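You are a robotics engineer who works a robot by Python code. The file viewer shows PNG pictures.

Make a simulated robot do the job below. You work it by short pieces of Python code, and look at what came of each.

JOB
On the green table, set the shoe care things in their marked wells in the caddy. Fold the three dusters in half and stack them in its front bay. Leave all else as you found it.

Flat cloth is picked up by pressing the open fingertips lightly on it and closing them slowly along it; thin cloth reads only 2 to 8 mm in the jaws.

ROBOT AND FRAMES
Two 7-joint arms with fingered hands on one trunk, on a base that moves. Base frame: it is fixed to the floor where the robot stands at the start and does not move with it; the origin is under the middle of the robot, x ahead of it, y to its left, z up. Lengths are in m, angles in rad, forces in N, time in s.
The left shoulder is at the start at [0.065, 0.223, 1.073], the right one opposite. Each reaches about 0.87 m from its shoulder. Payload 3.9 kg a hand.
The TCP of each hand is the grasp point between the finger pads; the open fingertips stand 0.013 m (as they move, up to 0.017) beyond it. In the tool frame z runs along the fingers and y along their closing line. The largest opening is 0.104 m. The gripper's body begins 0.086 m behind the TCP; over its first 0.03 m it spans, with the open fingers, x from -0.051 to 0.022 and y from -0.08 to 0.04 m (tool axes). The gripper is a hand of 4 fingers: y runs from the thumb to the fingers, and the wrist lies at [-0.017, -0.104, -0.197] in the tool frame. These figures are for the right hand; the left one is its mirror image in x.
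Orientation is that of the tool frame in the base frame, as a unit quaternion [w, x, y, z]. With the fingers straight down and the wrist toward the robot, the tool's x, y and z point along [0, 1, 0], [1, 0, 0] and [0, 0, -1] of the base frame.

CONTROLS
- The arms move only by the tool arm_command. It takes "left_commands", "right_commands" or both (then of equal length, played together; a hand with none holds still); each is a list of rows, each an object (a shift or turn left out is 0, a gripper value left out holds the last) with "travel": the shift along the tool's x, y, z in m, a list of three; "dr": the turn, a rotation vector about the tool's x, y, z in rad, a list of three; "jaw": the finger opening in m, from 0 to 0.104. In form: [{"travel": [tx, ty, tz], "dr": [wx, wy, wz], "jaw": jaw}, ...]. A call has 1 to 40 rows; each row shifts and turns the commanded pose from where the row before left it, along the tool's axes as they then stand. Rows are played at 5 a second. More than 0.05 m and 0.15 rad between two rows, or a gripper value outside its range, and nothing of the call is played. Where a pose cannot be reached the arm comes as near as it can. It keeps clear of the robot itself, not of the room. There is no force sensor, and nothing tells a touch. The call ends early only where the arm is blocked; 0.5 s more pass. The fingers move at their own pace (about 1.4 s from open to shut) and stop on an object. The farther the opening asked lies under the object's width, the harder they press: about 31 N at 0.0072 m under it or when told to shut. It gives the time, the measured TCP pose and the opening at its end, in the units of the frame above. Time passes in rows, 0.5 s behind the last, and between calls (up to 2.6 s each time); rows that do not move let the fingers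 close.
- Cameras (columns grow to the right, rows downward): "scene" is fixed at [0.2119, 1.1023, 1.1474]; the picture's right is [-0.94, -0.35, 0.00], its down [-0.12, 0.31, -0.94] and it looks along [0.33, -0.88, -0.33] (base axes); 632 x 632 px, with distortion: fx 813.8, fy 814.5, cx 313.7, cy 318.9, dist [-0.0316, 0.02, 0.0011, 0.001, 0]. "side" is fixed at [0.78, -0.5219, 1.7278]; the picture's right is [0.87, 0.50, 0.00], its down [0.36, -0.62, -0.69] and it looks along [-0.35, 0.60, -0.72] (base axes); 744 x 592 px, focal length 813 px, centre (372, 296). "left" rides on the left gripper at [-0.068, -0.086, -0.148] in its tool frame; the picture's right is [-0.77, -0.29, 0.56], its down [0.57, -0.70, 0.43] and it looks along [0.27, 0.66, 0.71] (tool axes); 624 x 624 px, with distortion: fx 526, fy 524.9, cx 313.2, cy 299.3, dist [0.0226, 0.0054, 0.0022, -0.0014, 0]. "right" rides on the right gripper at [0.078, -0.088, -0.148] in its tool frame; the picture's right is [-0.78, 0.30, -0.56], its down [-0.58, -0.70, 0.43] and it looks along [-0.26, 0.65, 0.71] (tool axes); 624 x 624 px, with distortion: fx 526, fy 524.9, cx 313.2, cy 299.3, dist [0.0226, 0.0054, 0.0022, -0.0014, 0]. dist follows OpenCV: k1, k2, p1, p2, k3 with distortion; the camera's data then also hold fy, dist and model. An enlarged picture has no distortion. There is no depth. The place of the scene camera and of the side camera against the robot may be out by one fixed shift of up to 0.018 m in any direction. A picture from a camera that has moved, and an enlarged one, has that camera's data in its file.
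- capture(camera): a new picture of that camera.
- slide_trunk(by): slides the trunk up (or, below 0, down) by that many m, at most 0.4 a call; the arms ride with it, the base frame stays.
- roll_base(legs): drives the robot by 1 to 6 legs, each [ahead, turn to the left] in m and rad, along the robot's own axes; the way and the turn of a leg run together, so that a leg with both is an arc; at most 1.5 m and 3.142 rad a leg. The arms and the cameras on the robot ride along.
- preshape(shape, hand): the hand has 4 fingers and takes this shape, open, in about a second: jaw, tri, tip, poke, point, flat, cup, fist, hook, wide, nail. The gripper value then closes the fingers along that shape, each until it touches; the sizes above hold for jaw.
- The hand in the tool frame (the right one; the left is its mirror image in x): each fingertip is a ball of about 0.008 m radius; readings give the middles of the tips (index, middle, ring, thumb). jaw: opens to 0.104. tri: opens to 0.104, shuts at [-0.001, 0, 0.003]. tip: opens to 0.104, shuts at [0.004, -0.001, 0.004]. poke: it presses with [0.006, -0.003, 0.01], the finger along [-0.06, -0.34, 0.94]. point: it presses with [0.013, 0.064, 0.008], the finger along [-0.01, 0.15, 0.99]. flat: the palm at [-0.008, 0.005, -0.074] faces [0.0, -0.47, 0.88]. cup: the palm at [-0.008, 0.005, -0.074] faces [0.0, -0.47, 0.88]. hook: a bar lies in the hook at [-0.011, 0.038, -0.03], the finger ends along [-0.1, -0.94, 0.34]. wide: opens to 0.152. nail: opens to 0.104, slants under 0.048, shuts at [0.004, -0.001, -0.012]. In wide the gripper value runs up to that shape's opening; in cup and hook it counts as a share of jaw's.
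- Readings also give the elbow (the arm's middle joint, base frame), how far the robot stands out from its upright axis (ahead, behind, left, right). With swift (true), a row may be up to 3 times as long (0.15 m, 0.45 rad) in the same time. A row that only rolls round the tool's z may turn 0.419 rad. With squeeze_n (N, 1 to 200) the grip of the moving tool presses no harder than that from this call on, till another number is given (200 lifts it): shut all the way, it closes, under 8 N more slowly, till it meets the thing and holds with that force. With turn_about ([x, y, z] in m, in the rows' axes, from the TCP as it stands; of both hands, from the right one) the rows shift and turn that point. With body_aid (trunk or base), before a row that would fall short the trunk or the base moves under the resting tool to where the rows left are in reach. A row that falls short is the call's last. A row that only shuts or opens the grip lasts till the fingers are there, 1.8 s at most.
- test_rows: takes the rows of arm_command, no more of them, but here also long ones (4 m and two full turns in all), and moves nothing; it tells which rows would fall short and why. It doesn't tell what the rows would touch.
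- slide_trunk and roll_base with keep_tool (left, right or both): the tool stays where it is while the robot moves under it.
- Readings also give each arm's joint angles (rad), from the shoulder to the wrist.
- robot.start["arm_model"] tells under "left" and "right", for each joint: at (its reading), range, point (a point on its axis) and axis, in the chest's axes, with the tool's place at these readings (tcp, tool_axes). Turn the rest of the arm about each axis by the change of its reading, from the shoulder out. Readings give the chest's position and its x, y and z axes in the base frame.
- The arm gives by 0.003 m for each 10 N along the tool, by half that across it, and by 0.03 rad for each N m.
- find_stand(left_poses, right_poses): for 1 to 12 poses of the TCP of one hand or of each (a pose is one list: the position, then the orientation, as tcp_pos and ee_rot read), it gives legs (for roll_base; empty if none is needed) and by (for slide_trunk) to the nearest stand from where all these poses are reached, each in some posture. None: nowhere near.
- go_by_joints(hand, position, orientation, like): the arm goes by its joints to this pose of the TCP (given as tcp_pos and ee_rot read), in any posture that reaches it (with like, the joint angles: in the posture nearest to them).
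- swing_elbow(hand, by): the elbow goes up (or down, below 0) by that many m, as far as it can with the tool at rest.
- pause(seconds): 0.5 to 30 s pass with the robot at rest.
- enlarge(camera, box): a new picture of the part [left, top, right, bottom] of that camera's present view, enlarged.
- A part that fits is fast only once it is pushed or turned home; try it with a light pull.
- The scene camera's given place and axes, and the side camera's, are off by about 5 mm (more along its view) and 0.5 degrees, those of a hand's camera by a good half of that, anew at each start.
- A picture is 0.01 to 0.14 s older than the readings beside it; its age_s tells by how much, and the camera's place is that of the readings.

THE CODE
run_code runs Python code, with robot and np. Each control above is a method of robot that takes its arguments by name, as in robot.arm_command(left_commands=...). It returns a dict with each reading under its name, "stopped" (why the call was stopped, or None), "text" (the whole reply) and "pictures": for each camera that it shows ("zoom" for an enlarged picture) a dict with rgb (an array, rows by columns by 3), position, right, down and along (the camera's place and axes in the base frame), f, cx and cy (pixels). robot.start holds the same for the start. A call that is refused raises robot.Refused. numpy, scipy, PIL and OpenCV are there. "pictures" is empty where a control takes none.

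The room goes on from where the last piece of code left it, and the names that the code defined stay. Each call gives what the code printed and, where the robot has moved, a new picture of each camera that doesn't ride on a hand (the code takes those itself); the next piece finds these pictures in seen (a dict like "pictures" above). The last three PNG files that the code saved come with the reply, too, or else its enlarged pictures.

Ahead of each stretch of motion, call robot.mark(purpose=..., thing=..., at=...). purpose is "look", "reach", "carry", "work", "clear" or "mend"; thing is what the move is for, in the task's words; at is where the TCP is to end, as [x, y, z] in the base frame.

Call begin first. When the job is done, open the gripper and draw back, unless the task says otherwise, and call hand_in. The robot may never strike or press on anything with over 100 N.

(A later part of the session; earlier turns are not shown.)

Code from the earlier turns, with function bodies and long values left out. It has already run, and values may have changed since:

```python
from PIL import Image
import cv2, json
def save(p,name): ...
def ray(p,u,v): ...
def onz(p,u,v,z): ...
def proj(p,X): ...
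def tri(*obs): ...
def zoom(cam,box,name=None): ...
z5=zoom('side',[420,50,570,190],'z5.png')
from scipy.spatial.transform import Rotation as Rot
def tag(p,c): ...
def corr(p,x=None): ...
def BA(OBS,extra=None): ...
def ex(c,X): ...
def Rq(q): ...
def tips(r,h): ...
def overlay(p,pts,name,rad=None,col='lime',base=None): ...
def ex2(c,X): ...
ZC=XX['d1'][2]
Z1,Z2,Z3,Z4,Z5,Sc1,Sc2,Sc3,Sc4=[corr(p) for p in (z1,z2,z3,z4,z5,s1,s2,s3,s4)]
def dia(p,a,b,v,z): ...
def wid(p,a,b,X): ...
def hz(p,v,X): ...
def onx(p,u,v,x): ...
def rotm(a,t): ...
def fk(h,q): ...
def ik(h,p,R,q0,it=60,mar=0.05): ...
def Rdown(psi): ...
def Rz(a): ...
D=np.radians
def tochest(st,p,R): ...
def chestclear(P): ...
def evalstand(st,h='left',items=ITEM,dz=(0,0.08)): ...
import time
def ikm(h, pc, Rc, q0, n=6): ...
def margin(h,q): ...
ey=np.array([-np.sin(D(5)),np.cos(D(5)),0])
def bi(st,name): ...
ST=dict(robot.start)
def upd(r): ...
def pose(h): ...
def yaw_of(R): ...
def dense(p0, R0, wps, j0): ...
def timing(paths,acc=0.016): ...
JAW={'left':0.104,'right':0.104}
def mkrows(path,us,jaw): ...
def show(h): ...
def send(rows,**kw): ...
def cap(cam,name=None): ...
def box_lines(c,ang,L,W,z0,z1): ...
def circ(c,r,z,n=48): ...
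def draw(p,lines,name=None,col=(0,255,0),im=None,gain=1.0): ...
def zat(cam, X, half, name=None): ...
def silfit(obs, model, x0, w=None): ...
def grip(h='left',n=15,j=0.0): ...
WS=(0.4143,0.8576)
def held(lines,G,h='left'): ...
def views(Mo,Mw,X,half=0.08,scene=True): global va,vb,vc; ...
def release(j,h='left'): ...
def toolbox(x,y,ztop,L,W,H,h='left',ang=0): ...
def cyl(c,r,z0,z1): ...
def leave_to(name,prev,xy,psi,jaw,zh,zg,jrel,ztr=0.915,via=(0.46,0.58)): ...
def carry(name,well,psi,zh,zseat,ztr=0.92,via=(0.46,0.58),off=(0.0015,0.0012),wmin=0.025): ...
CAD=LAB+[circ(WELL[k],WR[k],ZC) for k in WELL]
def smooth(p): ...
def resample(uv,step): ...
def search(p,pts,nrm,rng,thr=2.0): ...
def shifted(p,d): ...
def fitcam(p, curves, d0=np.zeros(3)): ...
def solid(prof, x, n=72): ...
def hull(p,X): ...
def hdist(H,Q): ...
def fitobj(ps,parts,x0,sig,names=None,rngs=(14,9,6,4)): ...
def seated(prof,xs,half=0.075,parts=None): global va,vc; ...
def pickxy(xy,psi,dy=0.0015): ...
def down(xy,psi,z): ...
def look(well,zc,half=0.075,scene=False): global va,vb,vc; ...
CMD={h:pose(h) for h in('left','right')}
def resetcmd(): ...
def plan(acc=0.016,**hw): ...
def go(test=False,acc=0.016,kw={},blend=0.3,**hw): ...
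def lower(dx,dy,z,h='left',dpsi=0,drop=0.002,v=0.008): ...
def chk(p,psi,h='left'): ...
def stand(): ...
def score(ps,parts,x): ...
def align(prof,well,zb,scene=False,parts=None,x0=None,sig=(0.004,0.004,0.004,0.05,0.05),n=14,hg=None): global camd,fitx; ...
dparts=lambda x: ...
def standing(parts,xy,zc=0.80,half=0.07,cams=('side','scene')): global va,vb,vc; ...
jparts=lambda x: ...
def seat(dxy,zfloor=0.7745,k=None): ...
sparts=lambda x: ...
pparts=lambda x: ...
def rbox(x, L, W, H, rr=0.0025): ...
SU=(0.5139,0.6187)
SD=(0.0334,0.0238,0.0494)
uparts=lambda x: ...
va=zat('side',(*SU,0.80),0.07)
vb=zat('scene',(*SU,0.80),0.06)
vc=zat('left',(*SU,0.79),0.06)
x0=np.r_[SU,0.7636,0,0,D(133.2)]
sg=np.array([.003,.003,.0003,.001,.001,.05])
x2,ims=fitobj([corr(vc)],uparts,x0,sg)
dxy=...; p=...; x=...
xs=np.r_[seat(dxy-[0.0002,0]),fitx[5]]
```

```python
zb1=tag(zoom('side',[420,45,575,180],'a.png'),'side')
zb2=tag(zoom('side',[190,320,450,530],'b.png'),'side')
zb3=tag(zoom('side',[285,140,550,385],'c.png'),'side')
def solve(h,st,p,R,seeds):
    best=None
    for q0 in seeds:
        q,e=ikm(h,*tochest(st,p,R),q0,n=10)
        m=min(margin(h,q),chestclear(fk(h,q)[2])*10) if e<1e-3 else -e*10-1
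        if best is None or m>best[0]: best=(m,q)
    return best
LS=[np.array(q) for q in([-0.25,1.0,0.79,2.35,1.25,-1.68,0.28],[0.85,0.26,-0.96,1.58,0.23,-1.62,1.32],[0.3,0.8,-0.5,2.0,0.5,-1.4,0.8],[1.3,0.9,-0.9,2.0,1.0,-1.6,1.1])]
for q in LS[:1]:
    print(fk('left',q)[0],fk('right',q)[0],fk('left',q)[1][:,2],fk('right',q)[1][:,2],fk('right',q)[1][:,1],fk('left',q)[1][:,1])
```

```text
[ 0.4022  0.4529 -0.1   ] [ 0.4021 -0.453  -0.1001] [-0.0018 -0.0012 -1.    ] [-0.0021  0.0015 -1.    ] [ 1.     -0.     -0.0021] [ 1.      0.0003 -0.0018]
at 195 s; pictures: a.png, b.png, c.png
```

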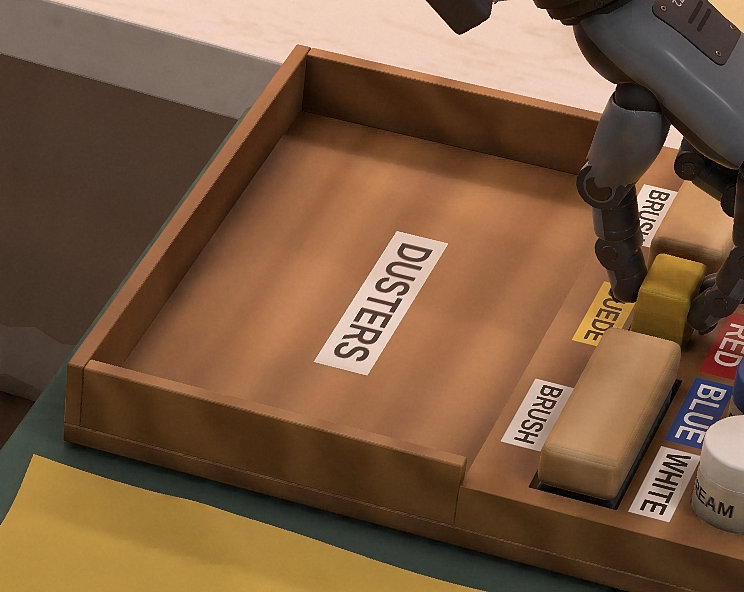

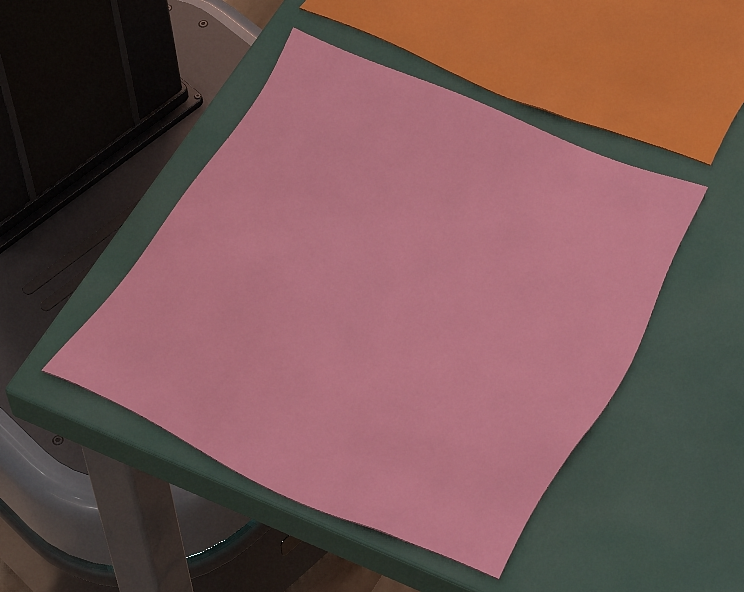

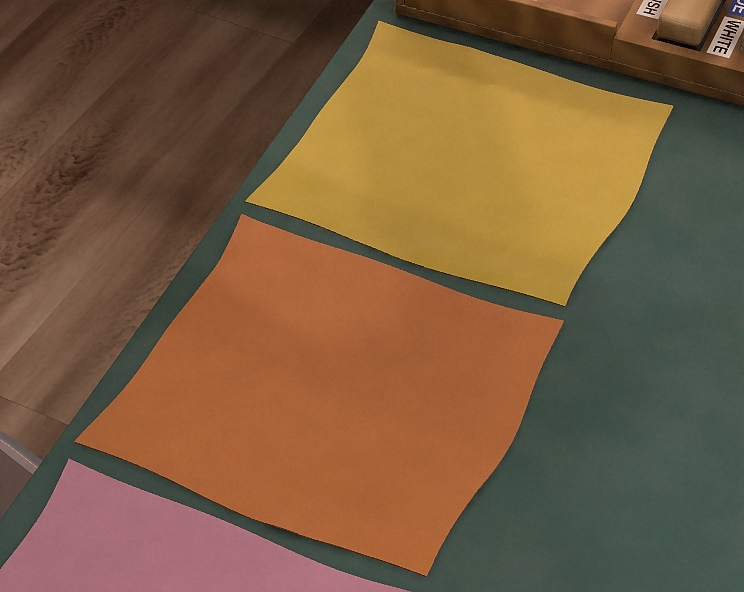

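```python
print(ST['time'],ST['left_tcp_pos'],ST['left_gripper_width'])
B1_,B2_,B3_=corr(zb1),corr(zb2),corr(zb3)
ZTAB=0.7636
c0=onz(B1_,64,440,ZTAB); zw=hz(B1_,363,c0); print('corner',c0,'wall top',zw)
top={'in_near_right':(89,360),'in_near_left':(307,48),'in_far_right':(466,457)}
BAYC={k:onz(B1_,u,v,zw) for k,(u,v) in top.items()}; print(BAYC)
print('floor',hz(B1_,112,BAYC['in_near_left']),'far left',onz(Z5 if 0 else corr(z5),655,100,zw))
zf=hz(B1_,112,BAYC['in_near_left'])
lab=np.array([onz(B1_,u,v,zf) for u,v in ((397,231),(448,242),(367,375),(314,362))]); print('label centre',lab.mean(0))
CLO={'pink':np.array([onz(B2_,u,v,0.7655) for u,v in ((42,371),(499,578),(708,187),(293,28))]),
'orange':np.array([onz(B3_,u,v,0.7655) for u,v in ((74,441),(427,576),(564,320),(242,214))]),
'yellow':np.array([onz(B3_,u,v,0.7655) for u,v in ((245,201),(566,306),(674,105),(379,21))])}
for k,c in CLO.items():
    e=np.roll(c,-1,0)-c; print(k,c.mean(0),np.linalg.norm(e,axis=1),np.degrees(np.arctan2(e[:,1],e[:,0])))
RF=[np.array(q) for q in([1.267,1.025,-0.855,2.03,-2.075,1.606,-1.969],[-0.3,1.0,0.8,2.2,-1.9,1.5,-2.7])]
def bi2(st,pts,sep=0.095,toe=8,br=LS):
    out=[]
    for c in pts:
        l=solve('left',st,np.array(c)+sep*ey,Rdown(D(5-toe)),LS); r=solve('right',st,np.array(c)-sep*ey,Rdown(D(5+toe)),br); out.append(min(l[0],r[0]))
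    return round(min(out),2)
PT={k:[np.r_[CLO[k].mean(0)[:2],z] for z in (0.777,0.95)] for k in CLO}; PT['bay']=[(0.15,0.83,0.92),(0.325,0.848,0.795)]
for (x,y) in ((-0.044,0.274),(-0.10,0.29),(-0.08,0.35),(-0.02,0.35)):
    print(x,y)
    for n,hs in (('pink',(-25,-14,0)),('orange',(-25,-14,0,15)),('yellow',(0,15,30,45,55)),('bay',(30,40,50,60,70))):
        print('  ',n,[(hd,bi2((x,y,D(hd),1.152),PT[n]),bi2((x,y,D(hd),1.152),PT[n],br=RF)) for hd in hs])
```

```text
194.5 [0.4163, 0.8584, 0.8194] 0.0196
corner [0.1973 0.689  0.7636] wall top 0.8052999999999999
{'in_near_right': array([0.2043, 0.6957, 0.8053]), 'in_near_left': array([0.1759, 0.989 , 0.8053]), 'in_far_right': array([0.379 , 0.7122, 0.8053])}
floor 0.7695 far left [0.3525 1.0063 0.8053]
label centre [0.2806 0.8548 0.7695]
pink [0.3742 0.0297 0.7655] [0.2519 0.2488 0.2522 0.2491] [   3.822    94.2487 -176.2482  -85.6716]
orange [0.35   0.2927 0.7655] [0.2526 0.2497 0.2518 0.2493] [   3.5829   94.3513 -176.3176  -85.8322]
yellow [0.3266 0.5546 0.7655] [0.2527 0.2492 0.2517 0.2479] [   3.6558   94.3707 -176.0539  -85.8585]
-0.044 0.274
   pink [(-25, np.float64(0.05), np.float64(-1.02)), (-14, np.float64(0.14), np.float64(-1.02)), (0, np.float64(-1.02), np.float64(-1.13))]
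   orange [(-25, np.float64(-1.95), np.float64(-1.95)), (-14, np.float64(-1.59), np.float64(-1.59)), (0, np.float64(-1.12), np.float64(-1.12)), (15, np.float64(-1.45), np.float64(-1.08))]
   yellow [(0, np.float64(-1.38), np.float64(-1.38)), (15, np.float64(-1.01), np.float64(-1.01)), (30, np.float64(-1.02), np.float64(0.16)), (45, np.float64(-0.23), np.float64(0.12)), (55, np.float64(-1.05), np.float64(0.11))]
   bay [(30, np.float64(0.18), np.float64(0.14)), (40, np.float64(0.39), np.float64(0.36)), (50, np.float64(0.33), np.float64(0.33)), (60, np.float64(-1.28), np.float64(-1.28)), (70, np.float64(-1.72), np.float64(-1.72))]
-0.1 0.29
   pink [(-25, np.float64(0.2), np.float64(-1.14)), (-14, np.float64(0.35), np.float64(-1.11)), (0, np.float64(0.21), np.float64(-1.17))]
   orange [(-25, np.float64(-1.46), np.float64(-1.46)), (-14, np.float64(-1.12), np.float64(-1.12)), (0, np.float64(0.05), np.float64(0.05)), (15, np.float64(-1.09), np.float64(0.09))]
   yellow [(0, np.float64(-1.06), np.float64(-1.06)), (15, np.float64(0.13), np.float64(0.13)), (30, np.float64(0.05), np.float64(0.32)), (45, np.float64(-0.09), np.float64(0.14)), (55, np.float64(-1.01), np.float64(-1.04))]
   bay [(30, np.float64(0.3), np.float64(0.19)), (40, np.float64(0.43), np.float64(0.43)), (50, np.float64(-1.13), np.float64(-1.13)), (60, np.float64(-1.5), np.float64(-1.5)), (70, np.float64(-2.04), np.float64(-2.04))]
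-0.08 0.35
   pink [(-25, np.float64(0.36), np.float64(-1.46)), (-14, np.float64(0.39), np.float64(-1.37)), (0, np.float64(0.27), np.float64(-1.45))]
   orange [(-25, np.float64(-1.33), np.float64(-1.33)), (-14, np.float64(-0.17), np.float64(-0.17)), (0, np.float64(-1.04), np.float64(-1.04)), (15, np.float64(-1.39), np.float64(0.06))]
   yellow [(0, np.float64(-1.29), np.float64(-1.29)), (15, np.float64(0.05), np.float64(0.05)), (30, np.float64(-0.07), np.float64(0.13)), (45, np.float64(-1.21), np.float64(0.05)), (55, np.float64(-1.47), np.float64(-1.27))]
   bay [(30, np.float64(0.39), np.float64(0.39)), (40, np.float64(0.44), np.float64(0.47)), (50, np.float64(0.37), np.float64(0.47)), (60, np.float64(0.25), np.float64(0.25)), (70, np.float64(-1.35), np.float64(-1.35))]
-0.02 0.35
   pink [(-25, np.float64(0.26), np.float64(-1.35)), (-14, np.float64(0.22), np.float64(-1.38)), (0, np.float64(0.11), np.float64(-1.53))]
   orange [(-25, np.float64(-1.58), np.float64(-1.58)), (-14, np.float64(-1.27), np.float64(-1.27)), (0, np.float64(-1.39), np.float64(-0.27)), (15, np.float64(-1.88), np.float64(-1.36))]
   yellow [(0, np.float64(-1.78), np.float64(-1.78)), (15, np.float64(-1.3), np.float64(-1.3)), (30, np.float64(-0.4), np.float64(0.05)), (45, np.float64(-1.89), np.float64(-1.32)), (55, np.float64(-2.08), np.float64(-1.78))]
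   bay [(30, np.float64(0.32), np.float64(0.31)), (40, np.float64(0.39), np.float64(0.39)), (50, np.float64(0.29), np.float64(0.47)), (60, np.float64(0.19), np.float64(0.46)), (70, np.float64(0.09), np.float64(0.26))]
at 195 s; pictures: none, as the robot has not moved
```

```python
PT={k:[np.r_[CLO[k].mean(0)[:2],z] for z in (0.777,0.93)] for k in CLO}; PT['bay']=[(0.16,0.84,0.90),(0.325,0.855,0.79)]
t=time.time(); TAB={}
for (x,y) in ((-0.10,0.34),(-0.16,0.34),(-0.10,0.42),(-0.16,0.42)):
  for z in (1.17,1.25):
    print(x,y,z)
    for n,hs in (('pink',(-30,-15,0)),('orange',(-15,0,15)),('yellow',(0,15,30,45)),('bay',(15,30,45))):
        print('  ',n,[(hd,float(bi2((x,y,D(hd),z),PT[n])),float(bi2((x,y,D(hd),z),PT[n],br=RF))) for hd in hs])
print(time.time()-t)
```

```text
-0.1 0.34 1.17
   pink [(-30, 0.32, -1.53), (-15, 0.42, -1.29), (0, 0.32, -1.34)]
   orange [(-15, 0.07, 0.07), (0, 0.05, 0.12), (15, -1.17, 0.11)]
   yellow [(0, -1.01, -1.01), (15, 0.1, 0.1), (30, -1.02, 0.21), (45, -0.19, -1.09)]
   bay [(15, -1.06, -1.12), (30, 0.43, 0.4), (45, 0.43, 0.45)]
-0.1 0.34 1.25
   pink [(-30, 0.35, -1.53), (-15, 0.42, -1.23), (0, 0.32, -1.23)]
   orange [(-15, 0.14, 0.14), (0, 0.16, 0.13), (15, 0.05, 0.08)]
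   yellow [(0, 0.07, 0.07), (15, 0.21, 0.21), (30, 0.28, 0.26), (45, 0.12, 0.08)]
   bay [(15, -1.57, -1.34), (30, 0.31, 0.19), (45, 0.15, 0.15)]
-0.16 0.34 1.17
   pink [(-30, 0.39, -1.83), (-15, 0.46, -1.43), (0, 0.39, -1.36)]
   orange [(-15, 0.09, 0.09), (0, 0.22, 0.27), (15, 0.05, 0.3)]
   yellow [(0, 0.12, 0.12), (15, 0.3, 0.3), (30, 0.15, 0.31), (45, 0.12, 0.16)]
   bay [(15, -1.24, -1.21), (30, 0.42, 0.29), (45, -1.14, -1.14)]
-0.16 0.34 1.25
   pink [(-30, 0.43, -1.81), (-15, 0.51, -1.48), (0, 0.25, -1.28)]
   orange [(-15, 0.23, 0.23), (0, 0.33, 0.26), (15, 0.16, 0.2)]
   yellow [(0, 0.23, 0.23), (15, 0.4, 0.32), (30, 0.3, 0.23), (45, 0.18, 0.12)]
   bay [(15, -1.56, -1.44), (30, 0.26, -0.01), (45, -1.44, -1.44)]
-0.1 0.42 1.17
   pink [(-30, 0.4, -1.78), (-15, 0.45, -1.64), (0, 0.11, -1.67)]
   orange [(-15, 0.05, 0.05), (0, 0.04, 0.19), (15, -1.2, 0.18)]
   yellow [(0, -1.09, -1.09), (15, 0.06, 0.07), (30, -1.02, 0.13), (45, -1.5, -1.26)]
   bay [(15, 0.16, 0.16), (30, 0.27, 0.27), (45, 0.31, 0.42)]
-0.1 0.42 1.25
   pink [(-30, 0.39, -1.89), (-15, 0.35, -1.58), (0, -1.37, -1.55)]
   orange [(-15, 0.29, 0.29), (0, 0.13, 0.3), (15, 0.05, 0.25)]
   yellow [(0, 0.07, 0.07), (15, 0.19, 0.19), (30, 0.11, 0.07), (45, -1.21, -1.08)]
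   bay [(15, 0.27, 0.22), (30, 0.34, 0.37), (45, 0.31, 0.45)]
-0.16 0.42 1.17
   pink [(-30, 0.42, -2.18), (-15, 0.47, -1.71), (0, -1.04, -1.68)]
   orange [(-15, 0.2, 0.2), (0, 0.21, 0.36), (15, 0.07, 0.36)]
   yellow [(0, 0.07, 0.07), (15, 0.18, 0.27), (30, 0.11, 0.17), (45, -1.19, 0.07)]
   bay [(15, 0.27, 0.27), (30, 0.39, 0.39), (45, 0.31, 0.44)]
-0.16 0.42 1.25
   pink [(-30, 0.35, -2.09), (-15, 0.32, -1.78), (0, -1.47, -1.6)]
   orange [(-15, 0.34, 0.34), (0, 0.31, 0.43), (15, 0.17, 0.38)]
   yellow [(0, 0.18, 0.18), (15, 0.32, 0.18), (30, 0.18, 0.09), (45, 0.05, 0.05)]
   bay [(15, 0.24, 0.16), (30, 0.36, 0.49), (45, 0.26, 0.26)]
13.378245830535889
at 195 s; pictures: none, as the robot has not moved
```

```python
p,R=pose('left')
robot.mark(purpose='clear',thing='suede block',at=[p[0],p[1],0.88]); release(0.032)
robot.mark(purpose='reach',thing='pink duster',at=[0.367,0.125,0.777])
go(left=[dict(p=(p[0],p[1],0.885),b=0.03),dict(p=(0.47,0.30,0.87),R=Rdown(D(0)),j=0.05)])
z=zoom('side',[520,50,680,200],'a.png')
for st in [(-0.16,0.303,D(-14),1.22)]:
    for h,s in(('left',1),('right',-1)):
        for zz in (0.777,0.93): print(h,solve(h,st,np.r_[CLO['pink'].mean(0)[:2],zz]+s*0.095*ey,Rdown(D(4-6*s)),LS))
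for st in [(-0.093,0.34,D(hd),1.22) for hd in (28,33,38)]:
    print(np.round(st,2),bi2(st,PT['bay']),bi2(st,PT['yellow']))
```

```text
rows 16
left tcp [0.4709 0.3001 0.8703] yaw 0.32 z-axis [ 0.0056  0.0028 -1.    ] w 0.048 q [ 0.27  0.61 -0.66  2.26  0.08 -1.73  1.1 ]
left (np.float64(0.663703209838755), array([ 0.9195,  0.3653, -1.4846,  1.4942,  0.3065, -1.3434,  1.7908]))
left (np.float64(0.46834778091197293), array([ 1.2384,  0.5518, -1.4448,  1.8394,  0.6435, -1.5388,  1.8271]))
right (np.float64(0.9110152405979767), array([ 0.671 ,  1.0158, -1.1668,  1.6015,  0.7613, -0.5591,  0.5884]))
right (np.float64(0.6485230682680798), array([ 0.4499,  0.8732, -0.4678,  1.8647,  0.8392, -1.1564,  0.271 ]))
[-0.09  0.34  0.49  1.22] 0.32 0.24
[-0.09  0.34  0.58  1.22] 0.39 0.15
[-0.09  0.34  0.66  1.22] 0.38 0.13
at 200 s; pictures: scene, side, a.png
```

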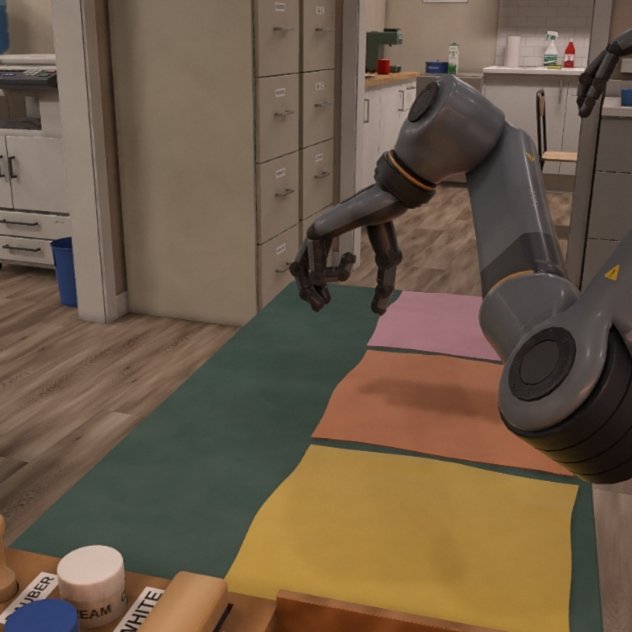

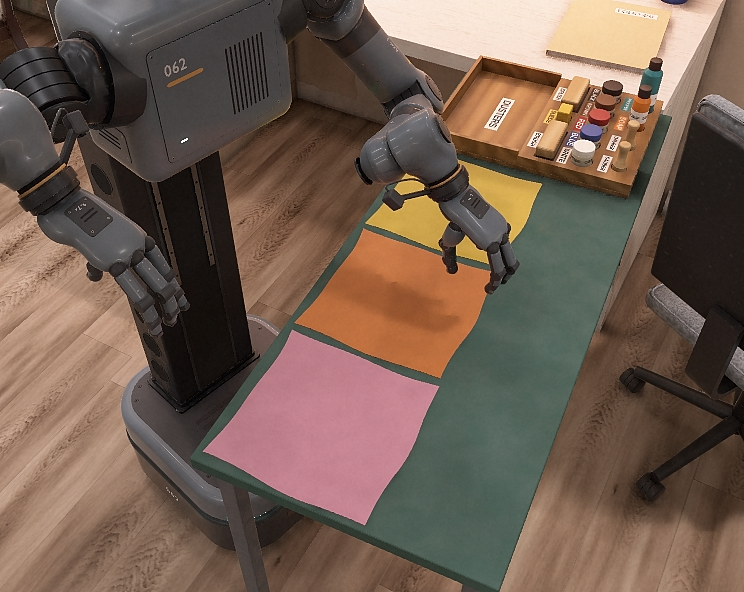

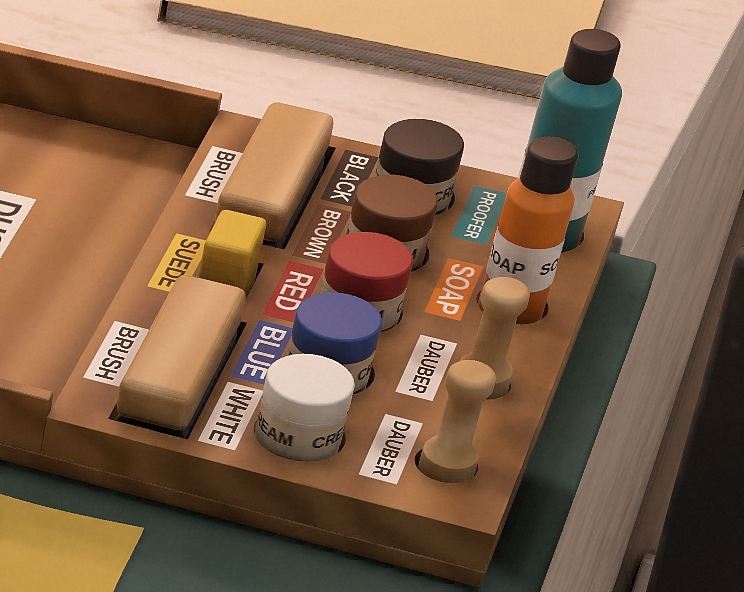

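```python
def quat(R): q=Rot.from_matrix(R).as_quat(); return [float(q[3]),float(q[0]),float(q[1]),float(q[2])]
def pinchpts(name,sep=0.095):
    c=CLO[name]; a=0.5*(c[2]+c[3]); b=0.5*(c[0]+c[1]); e=(a-b)/np.linalg.norm(a-b); m=c.mean(0)
    return m+sep*e,m-sep*e,np.degrees(np.arctan2(e[1],e[0]))-90
PL,PRr,ang=pinchpts('pink'); print(PL,PRr,ang)
robot.mark(purpose='reach',thing='pink duster',at=[PRr[0],PRr[1],0.777])
upd(robot.slide_trunk(by=0.07)); r=upd(robot.roll_base(legs=[[-0.12,0]])); print(stand())
upd(robot.preshape(shape='tri',hand='right'))
tp=np.r_[PRr[:2],0.90]; m,q=solve('right',stand(),tp,Rdown(D(ang+6)),LS); print(m,q)
try:
    r=upd(robot.go_by_joints(hand='right',position=tp.tolist(),orientation=quat(Rdown(D(ang+6))),like=q.tolist())); print(r['text'])
except robot.Refused as e: print('refused',e)
resetcmd()
```

```text
[0.3671 0.1245 0.7655] [ 0.3813 -0.065   0.7655] 4.2886036139560275
(-0.1603, 0.303, np.float64(-0.2379448952084552), 1.2222)
0.6862007706681135 [ 0.4159  0.8649 -0.502   1.8271  0.8105 -1.0835  0.2579]
time: 208.1
left_tcp_pos: [0.3538, 0.329, 0.94]
left_ee_rot: [0.002, 0.705, 0.709, 0.002]
left_gripper_width: 0.0482
left_shape: tri
left_fingertips: [[-0.0104, 0.0324, 0.0043], [0.0112, 0.0333, 0.0035], [0.0293, -0.0065, -0.0535], [-0.0002, -0.0334, 0.0029]]
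left_joint angles: [0.269, 0.62, -0.665, 2.262, 0.086, -1.719, 1.114]
left_elbow: [0.094, 0.6229, 0.9931]
right_tcp_pos: [0.3815, -0.0647, 0.9001]
right_ee_rot: [-0.001, 0.642, 0.767, -0.001]
right_gripper_width: 0.1036
right_shape: tri
right_fingertips: [[0.0122, 0.0591, 0.0039], [-0.0105, 0.0594, 0.0033], [-0.0297, -0.0073, -0.0542], [0.0003, -0.0599, 0.0012]]
right_joint angles: [0.415, 0.857, -0.499, 1.824, 0.805, -1.093, 0.258]
right_elbow: [-0.0621, -0.1549, 1.055]
trunk travel left (down, up): [-0.675, 0.265]
robot x, y, heading: [-0.1603, 0.3035, -0.235]
stands out: [0.69, 0.24, 0.45, 0.5]
chest position: [-0.1611, 0.3035, 1.2227]
chest axes: [[0.9718, -0.2357, 0.0], [0.2357, 0.9718, 0.0], [0.0, 0.0, 1.0]]
at 208 s; pictures: scene, side
```

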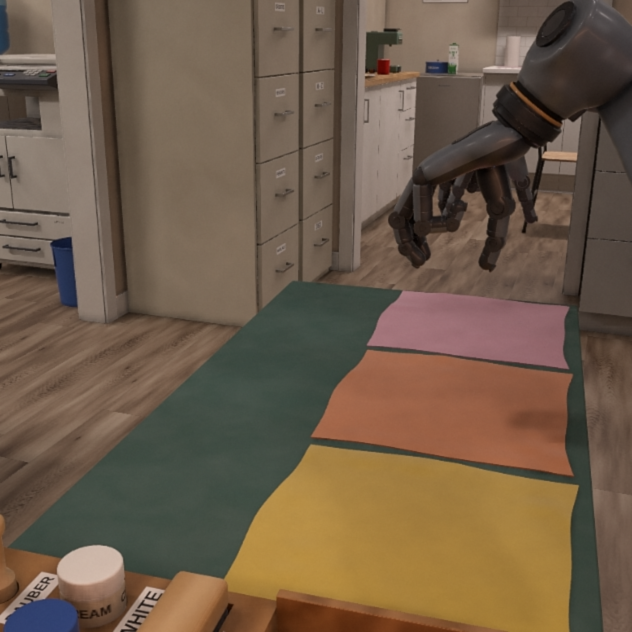

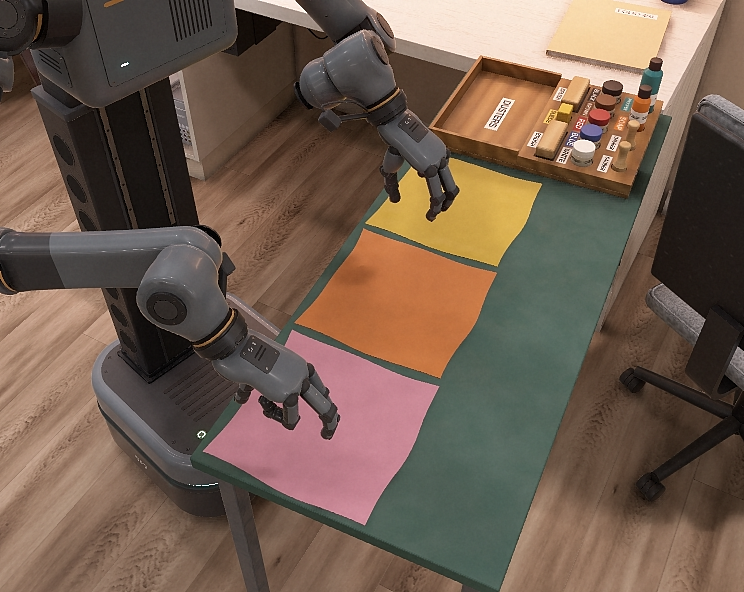

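```python
JAW['right']=0.104
TOE=6
def RL(a): return Rdown(D(a-TOE))
def RR(a): return Rdown(D(a+TOE))
W=dict(left=[dict(p=(PL[0],PL[1],0.87),R=RL(ang),b=0.05,j=0.05),dict(p=(PL[0],PL[1],0.795),v=0.025)],right=[dict(p=(PRr[0],PRr[1],0.87),R=RR(ang),b=0.0,j=0.05),dict(p=(PRr[0],PRr[1],0.795),v=0.025)])
r=go(test=True,**W)
if 'every row is in reach' in r['text']:
    go(**W)
def tipcirc(h):
    return [circ(t,0.008,t[2],24) for t in tips(ST,h)[[0,1,3]]]
def tipdraw(p,name,gain=1.3):
    im=draw(p,[],gain=gain)
    for h in('left','right'):
        for t in tips(ST,h)[[0,1,3]]:
            d=np.dot(t-p['position'],p['along'])
            if d<0.03: continue
            u,v=proj(p,t)[0]
            if abs(u)<2000 and abs(v)<2000: cv2.circle(im,(int(u*16),int(v*16)),int(16*0.008*p['f']/d),(0,255,0),1,cv2.LINE_AA,4)
    Image.fromarray(im).save(name)
va=zat('side',(0.374,0.03,0.80),0.15); tipdraw(corr(va),'a.png')
vb=zat('scene',(0.374,0.05,0.80),0.085); tipdraw(corr(vb),'b.png')
vl=cap('left'); vr=cap('right')
cl=[np.r_[CLO[k],CLO[k][:1]] for k in CLO]; cl=[np.concatenate([np.linspace(c[i],c[i+1],10) for i in range(4)]) for c in cl[:1]]
Image.fromarray(np.hstack([draw(corr(vl),cl),draw(corr(vr),cl)])).save('c.png')
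```

```text
rows 10
every row is in reach
left fingertips at the last pose, as now bent (base frame): [[0.399, 0.114, 0.791], [0.4, 0.135, 0.791], [0.361, 0.155, 0.849], [0.334, 0.126, 0.792]]
right fingertips at the last pose, as now bent (base frame): [[0.437, -0.043, 0.792], [0.443, -0.065, 0.791], [0.38, -0.096, 0.849], [0.323, -0.076, 0.794]]
rows 10
left tcp [0.3668 0.1246 0.7954] yaw -1.62 z-axis [ 0.0014 -0.0014 -1.    ] w 0.0482 q [ 0.61  0.19 -1.09  1.45 -0.02 -1.43  1.44]
right tcp [ 0.3815 -0.0648  0.7952] yaw 10.23 z-axis [ 0.0054  0.0033 -1.    ] w 0.0492 q [ 0.35  0.74 -0.59  1.62  0.7  -0.87  0.19]
at 210 s; pictures: scene, side, a.png, b.png, c.png
```

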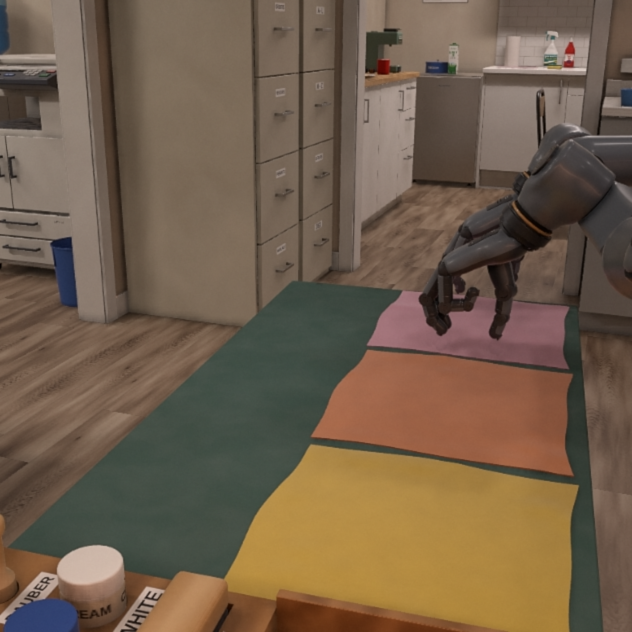

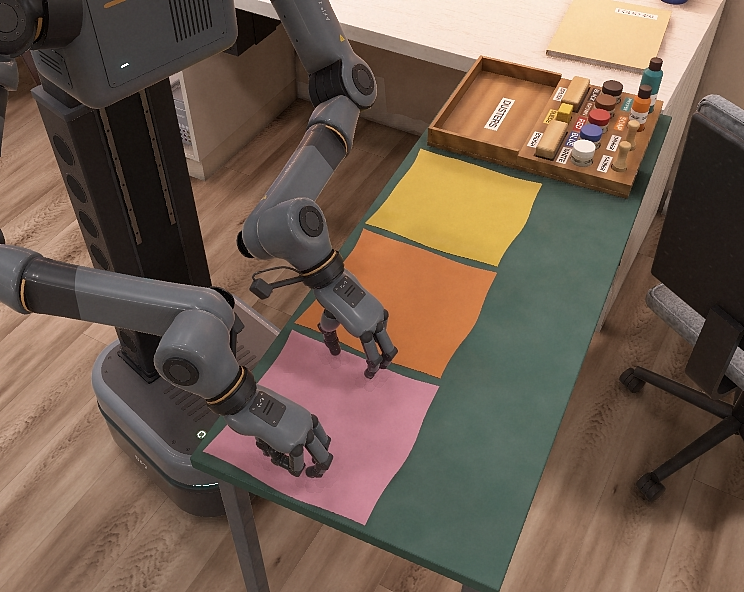

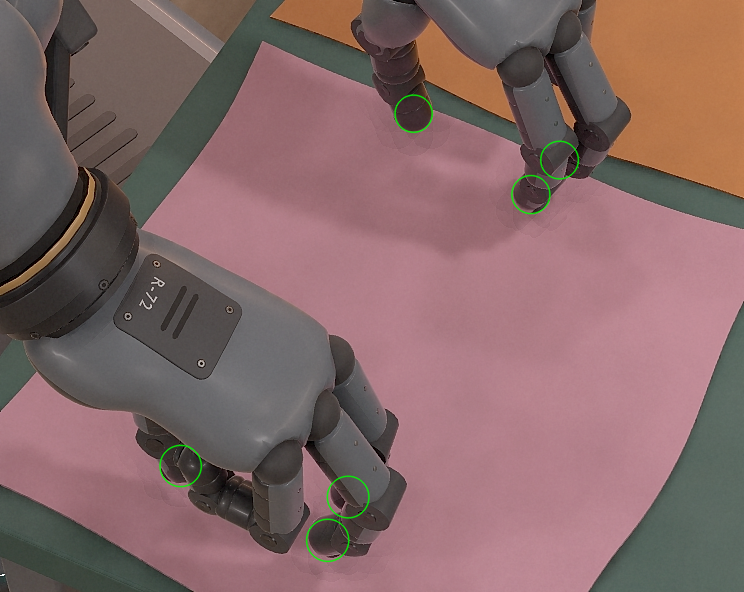

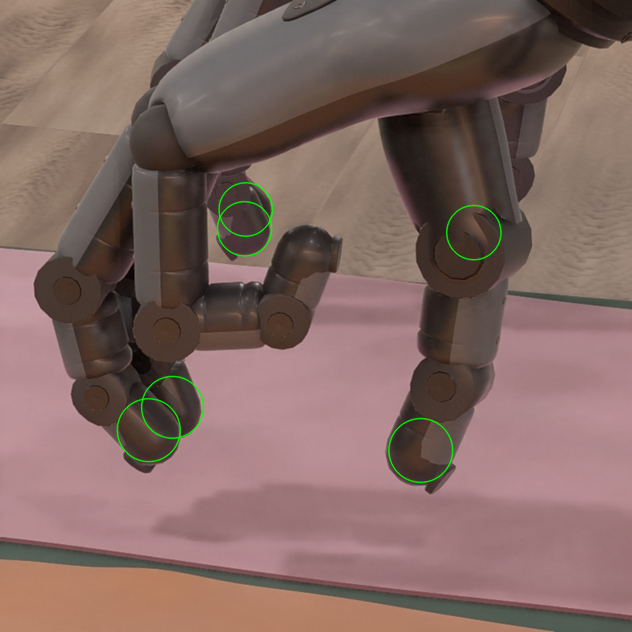

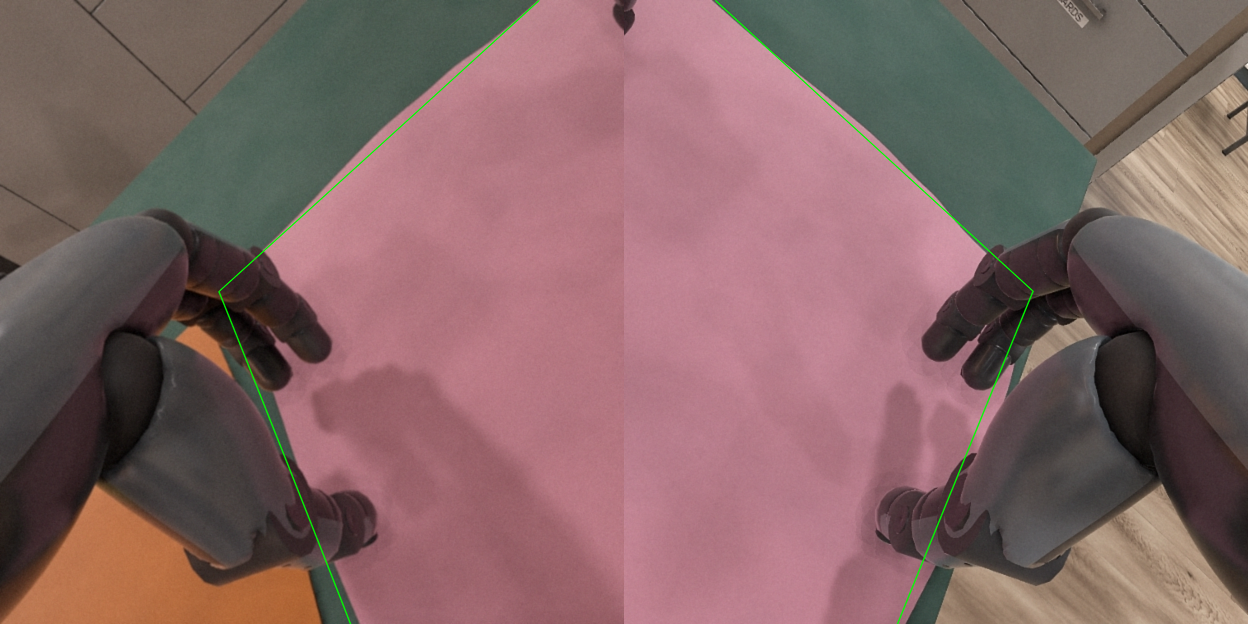

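```python
def both(zl,zr,v=0.007):
    return go(blend=0.0,left=[dict(p=np.r_[CMD['left'][0][:2],zl],v=v)],right=[dict(p=np.r_[CMD['right'][0][:2],zr],v=v)])
print(ST['left_fingertips'],ST['right_fingertips'])
both(0.7755,0.7755)
print(ST['left_fingertips'],ST['right_fingertips'])
vb=zat('scene',(0.374,0.08,0.785),0.07); tipdraw(corr(vb),'b.png')
vl=zat('left',tips(ST,'left')[[0,3]].mean(0),0.06); vr=zat('right',tips(ST,'right')[[0,3]].mean(0),0.06)
Image.fromarray(np.hstack([draw(vl,[],gain=1.2),draw(vr,[],gain=1.2)])).save('c.png')
```

```text
[[-0.0104, 0.0324, 0.0043], [0.0112, 0.0333, 0.0035], [0.0293, -0.0065, -0.0535], [-0.0002, -0.0334, 0.0029]] [[0.0098, 0.0332, 0.0039], [-0.0104, 0.0332, 0.0039], [-0.0297, -0.0073, -0.0542], [0.0006, -0.0332, 0.0032]]
rows 3
left tcp [0.3667 0.1245 0.7774] yaw -1.46 z-axis [ 0.0042 -0.0015 -1.    ] w 0.0482 q [ 0.6   0.18 -1.11  1.39 -0.04 -1.38  1.46]
right tcp [ 0.3815 -0.0649  0.7758] yaw 10.23 z-axis [ 0.0056  0.0005 -1.    ] w 0.0494 q [ 0.35  0.72 -0.61  1.57  0.69 -0.83  0.18]
[[-0.0104, 0.0324, 0.0043], [0.0112, 0.0333, 0.0035], [0.0293, -0.0065, -0.0535], [-0.0002, -0.0334, 0.0029]] [[0.0098, 0.0332, 0.0039], [-0.0104, 0.0332, 0.0039], [-0.0297, -0.0073, -0.0542], [0.0006, -0.0332, 0.0032]]
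at 211 s; pictures: scene, side, b.png, c.png
```

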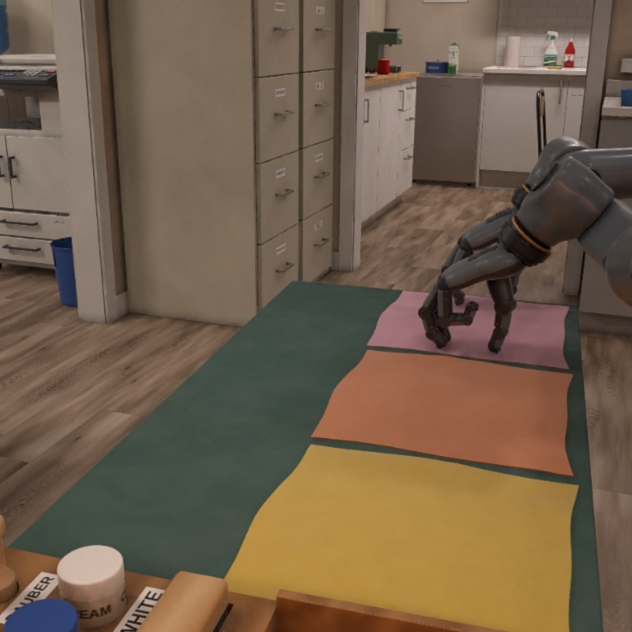

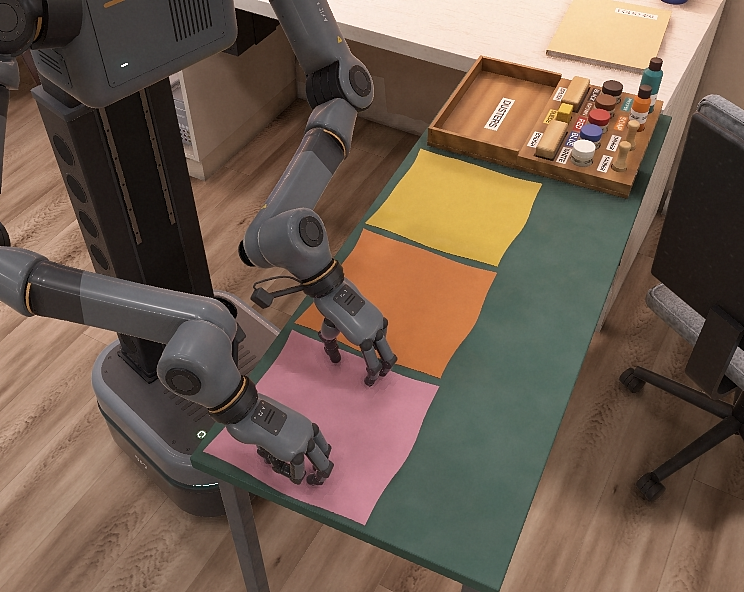

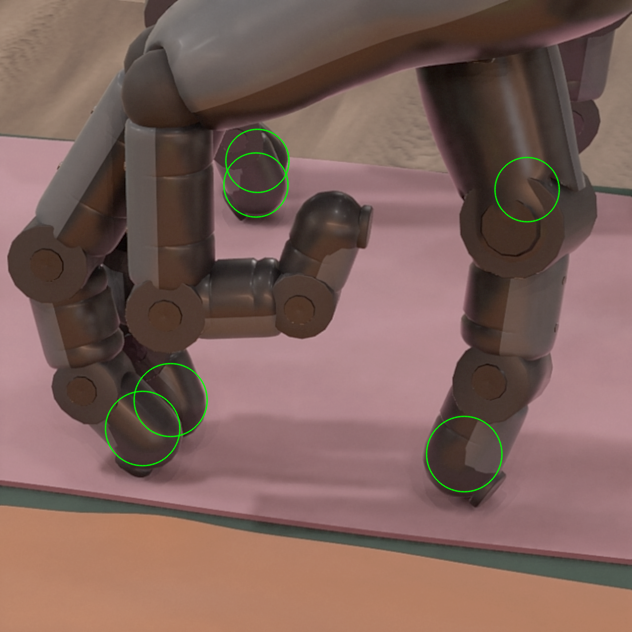

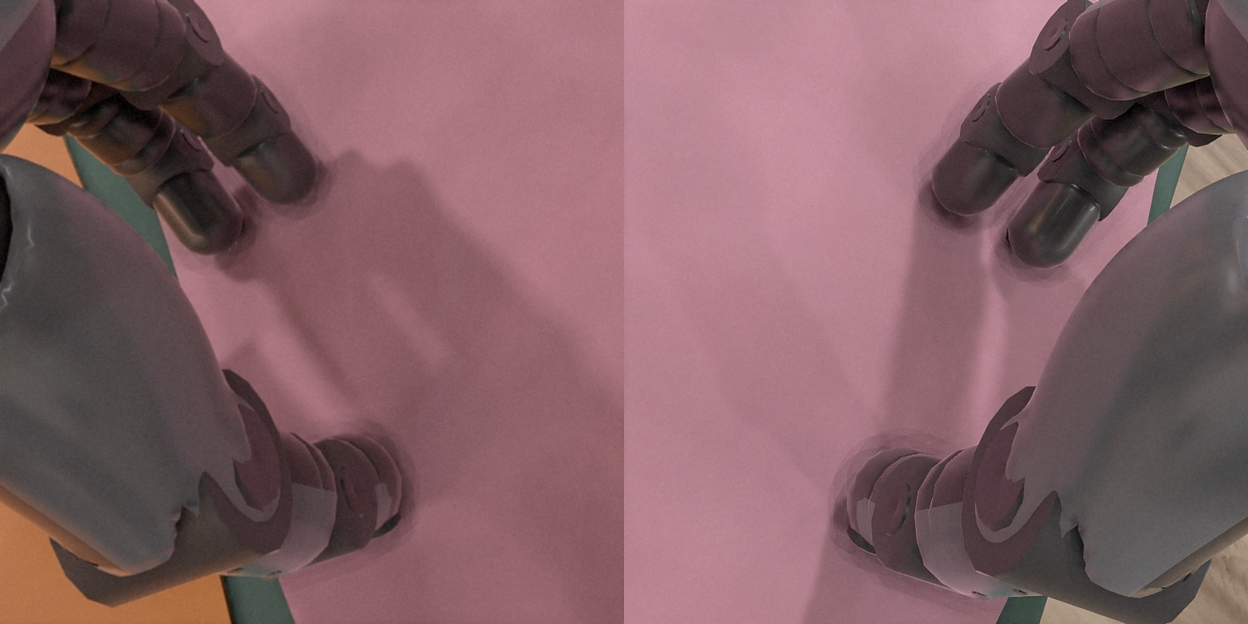

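```python
both(0.7750,0.7728)
print(ST['left_fingertips'],ST['right_fingertips'])
def pinch(j0=0.05,step=0.005,n=20):
    js=list(np.arange(j0-step,0.004,-step))+[0.0]
    rows=[{'jaw':float(j)} for j in js]+[{},{}]
    r=upd(robot.arm_command(left_commands=rows,right_commands=rows,squeeze_n=n)); JAW['left']=JAW['right']=0.0
    show('left');show('right'); print(ST['left_fingertips'],ST['right_fingertips'])
def handviews(half=0.07,name='c.png'):
    global vl,vr
    vl=zat('left',tips(ST,'left')[[0,3]].mean(0),half); vr=zat('right',tips(ST,'right')[[0,3]].mean(0),half)
    Image.fromarray(np.hstack([draw(vl,[],gain=1.2),draw(vr,[],gain=1.2)])).save(name)
if ST['right_tcp_pos'][2]-0.7728>0.0009:
    robot.mark(purpose='work',thing='pink duster (pinch its middle line)',at=[PRr[0],PRr[1],0.775])
    pinch()
va=zat('side',(0.374,0.03,0.78),0.17,'a.png'); vb=zat('scene',(0.374,0.08,0.785),0.11,'b.png'); handviews()
```

```text
rows 1
left tcp [0.3665 0.1245 0.7773] yaw -1.46 z-axis [ 0.0071 -0.0015 -1.    ] w 0.0496 q [ 0.6   0.18 -1.11  1.39 -0.04 -1.38  1.46]
right tcp [ 0.3818 -0.065   0.7755] yaw 10.23 z-axis [ 0.0072 -0.0008 -1.    ] w 0.0494 q [ 0.35  0.72 -0.61  1.57  0.69 -0.83  0.18]
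[[-0.0099, 0.0328, 0.0043], [0.0112, 0.0333, 0.0035], [0.0293, -0.0065, -0.0535], [-0.0002, -0.0334, 0.0029]] [[0.0098, 0.0332, 0.0039], [-0.0104, 0.0332, 0.0039], [-0.0297, -0.0073, -0.0542], [0.0002, -0.0345, 0.0028]]
left tcp [0.3664 0.1245 0.7772] yaw -1.62 z-axis [ 0.0042 -0.0043 -1.    ] w 0.0 q [ 0.6   0.18 -1.11  1.39 -0.04 -1.38  1.46]
right tcp [ 0.3818 -0.0645  0.7754] yaw 10.23 z-axis [ 0.0082  0.0036 -1.    ] w 0.0056 q [ 0.35  0.72 -0.61  1.57  0.69 -0.83  0.17]
[[-0.0074, 0.0027, 0.0046], [0.0108, -0.0002, 0.0025], [0.0308, -0.0069, -0.0551], [0.0013, -0.0051, 0.0019]] [[0.008, 0.0118, 0.0032], [-0.0105, 0.0083, 0.0028], [-0.0303, -0.005, -0.0635], [0.0029, -0.0007, -0.0004]]
at 219 s; pictures: scene, side, a.png, b.png, c.png
```

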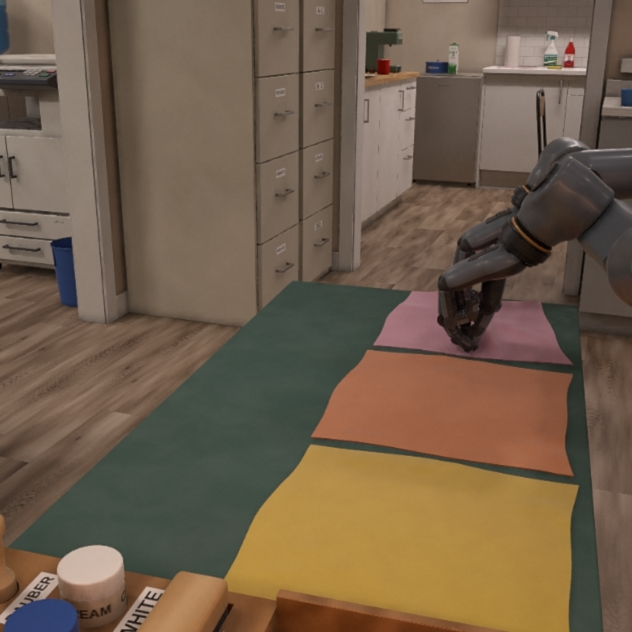

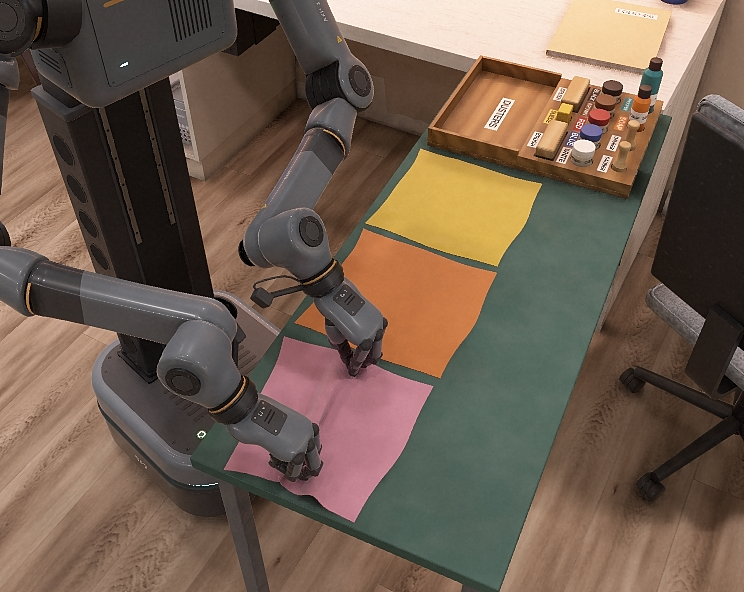

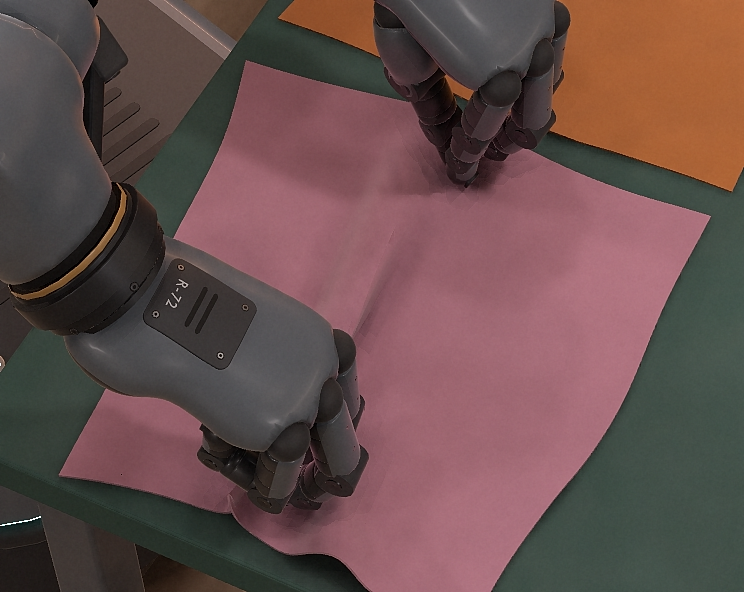

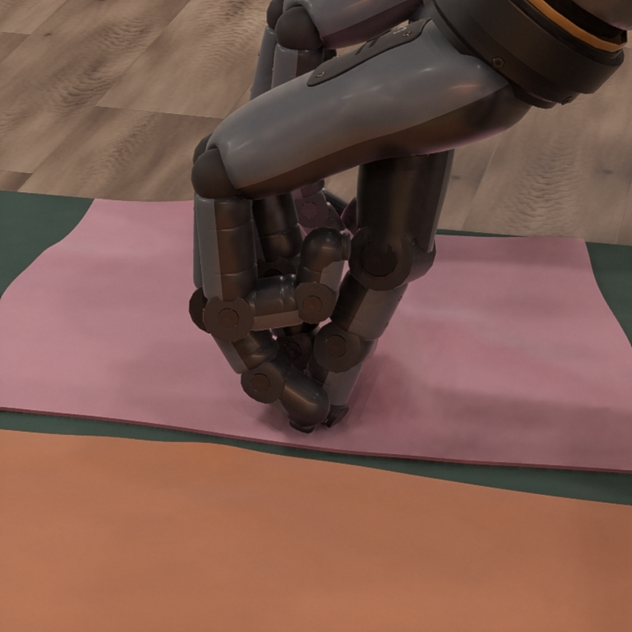

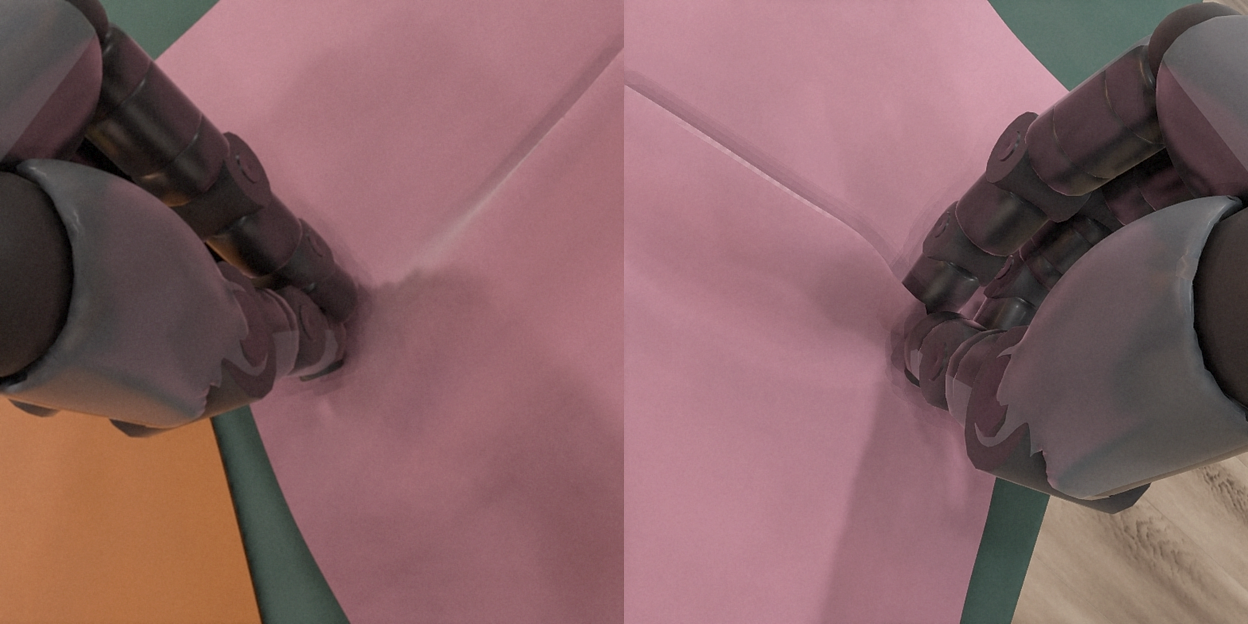

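```python
def cloth_outline(name,p=None,z=0.7655,show_=None):
    p=p or corr(tag(zoom('side',{'pink':[190,315,460,530],'orange':[280,215,510,398],'yellow':[350,125,555,288]}[name]),'side'))
    im=np.asarray(p['rgb']).astype(np.uint8)
    # top view of the table plane, 1 px = 0.5 mm
    c=CLO[name].mean(0); g=np.arange(-0.17,0.17,0.0005); a=D(4.3)
    u=np.array([np.cos(a),np.sin(a),0]); w=np.array([-np.sin(a),np.cos(a),0])
    X=np.r_[c[:2],z]+(-g)[:,None,None]*u+(-g)[None,:,None]*w
    uv=proj(p,X.reshape(-1,3)).reshape(len(g),len(g),2).astype(np.float32)
    top=cv2.remap(im,uv[...,0],uv[...,1],cv2.INTER_LINEAR); top=np.ascontiguousarray((255*(top/255.)**0.8).astype(np.uint8))
    for t in np.arange(-0.15,0.151,0.025):
        k=int(round((t+0.17)/0.0005)); col=(255,255,255) if abs(t)<1e-6 or abs(abs(t)-0.125)<1e-6 else (120,120,120)
        cv2.line(top,(k,0),(k,len(g)),col,1); cv2.line(top,(0,k),(len(g),k),col,1)
    for h in('left','right'):
        for T in tips(ST,h)[[0,1,3]]:
            d=T-c; cv2.circle(top,(int((0.17-d@w)/0.0005),int((0.17-d@u)/0.0005)),16,(0,255,0),1)
    Image.fromarray(top).save(show_ or 'a.png')
cloth_outline('pink')
```

```text
at 221 s; pictures: a.png
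```

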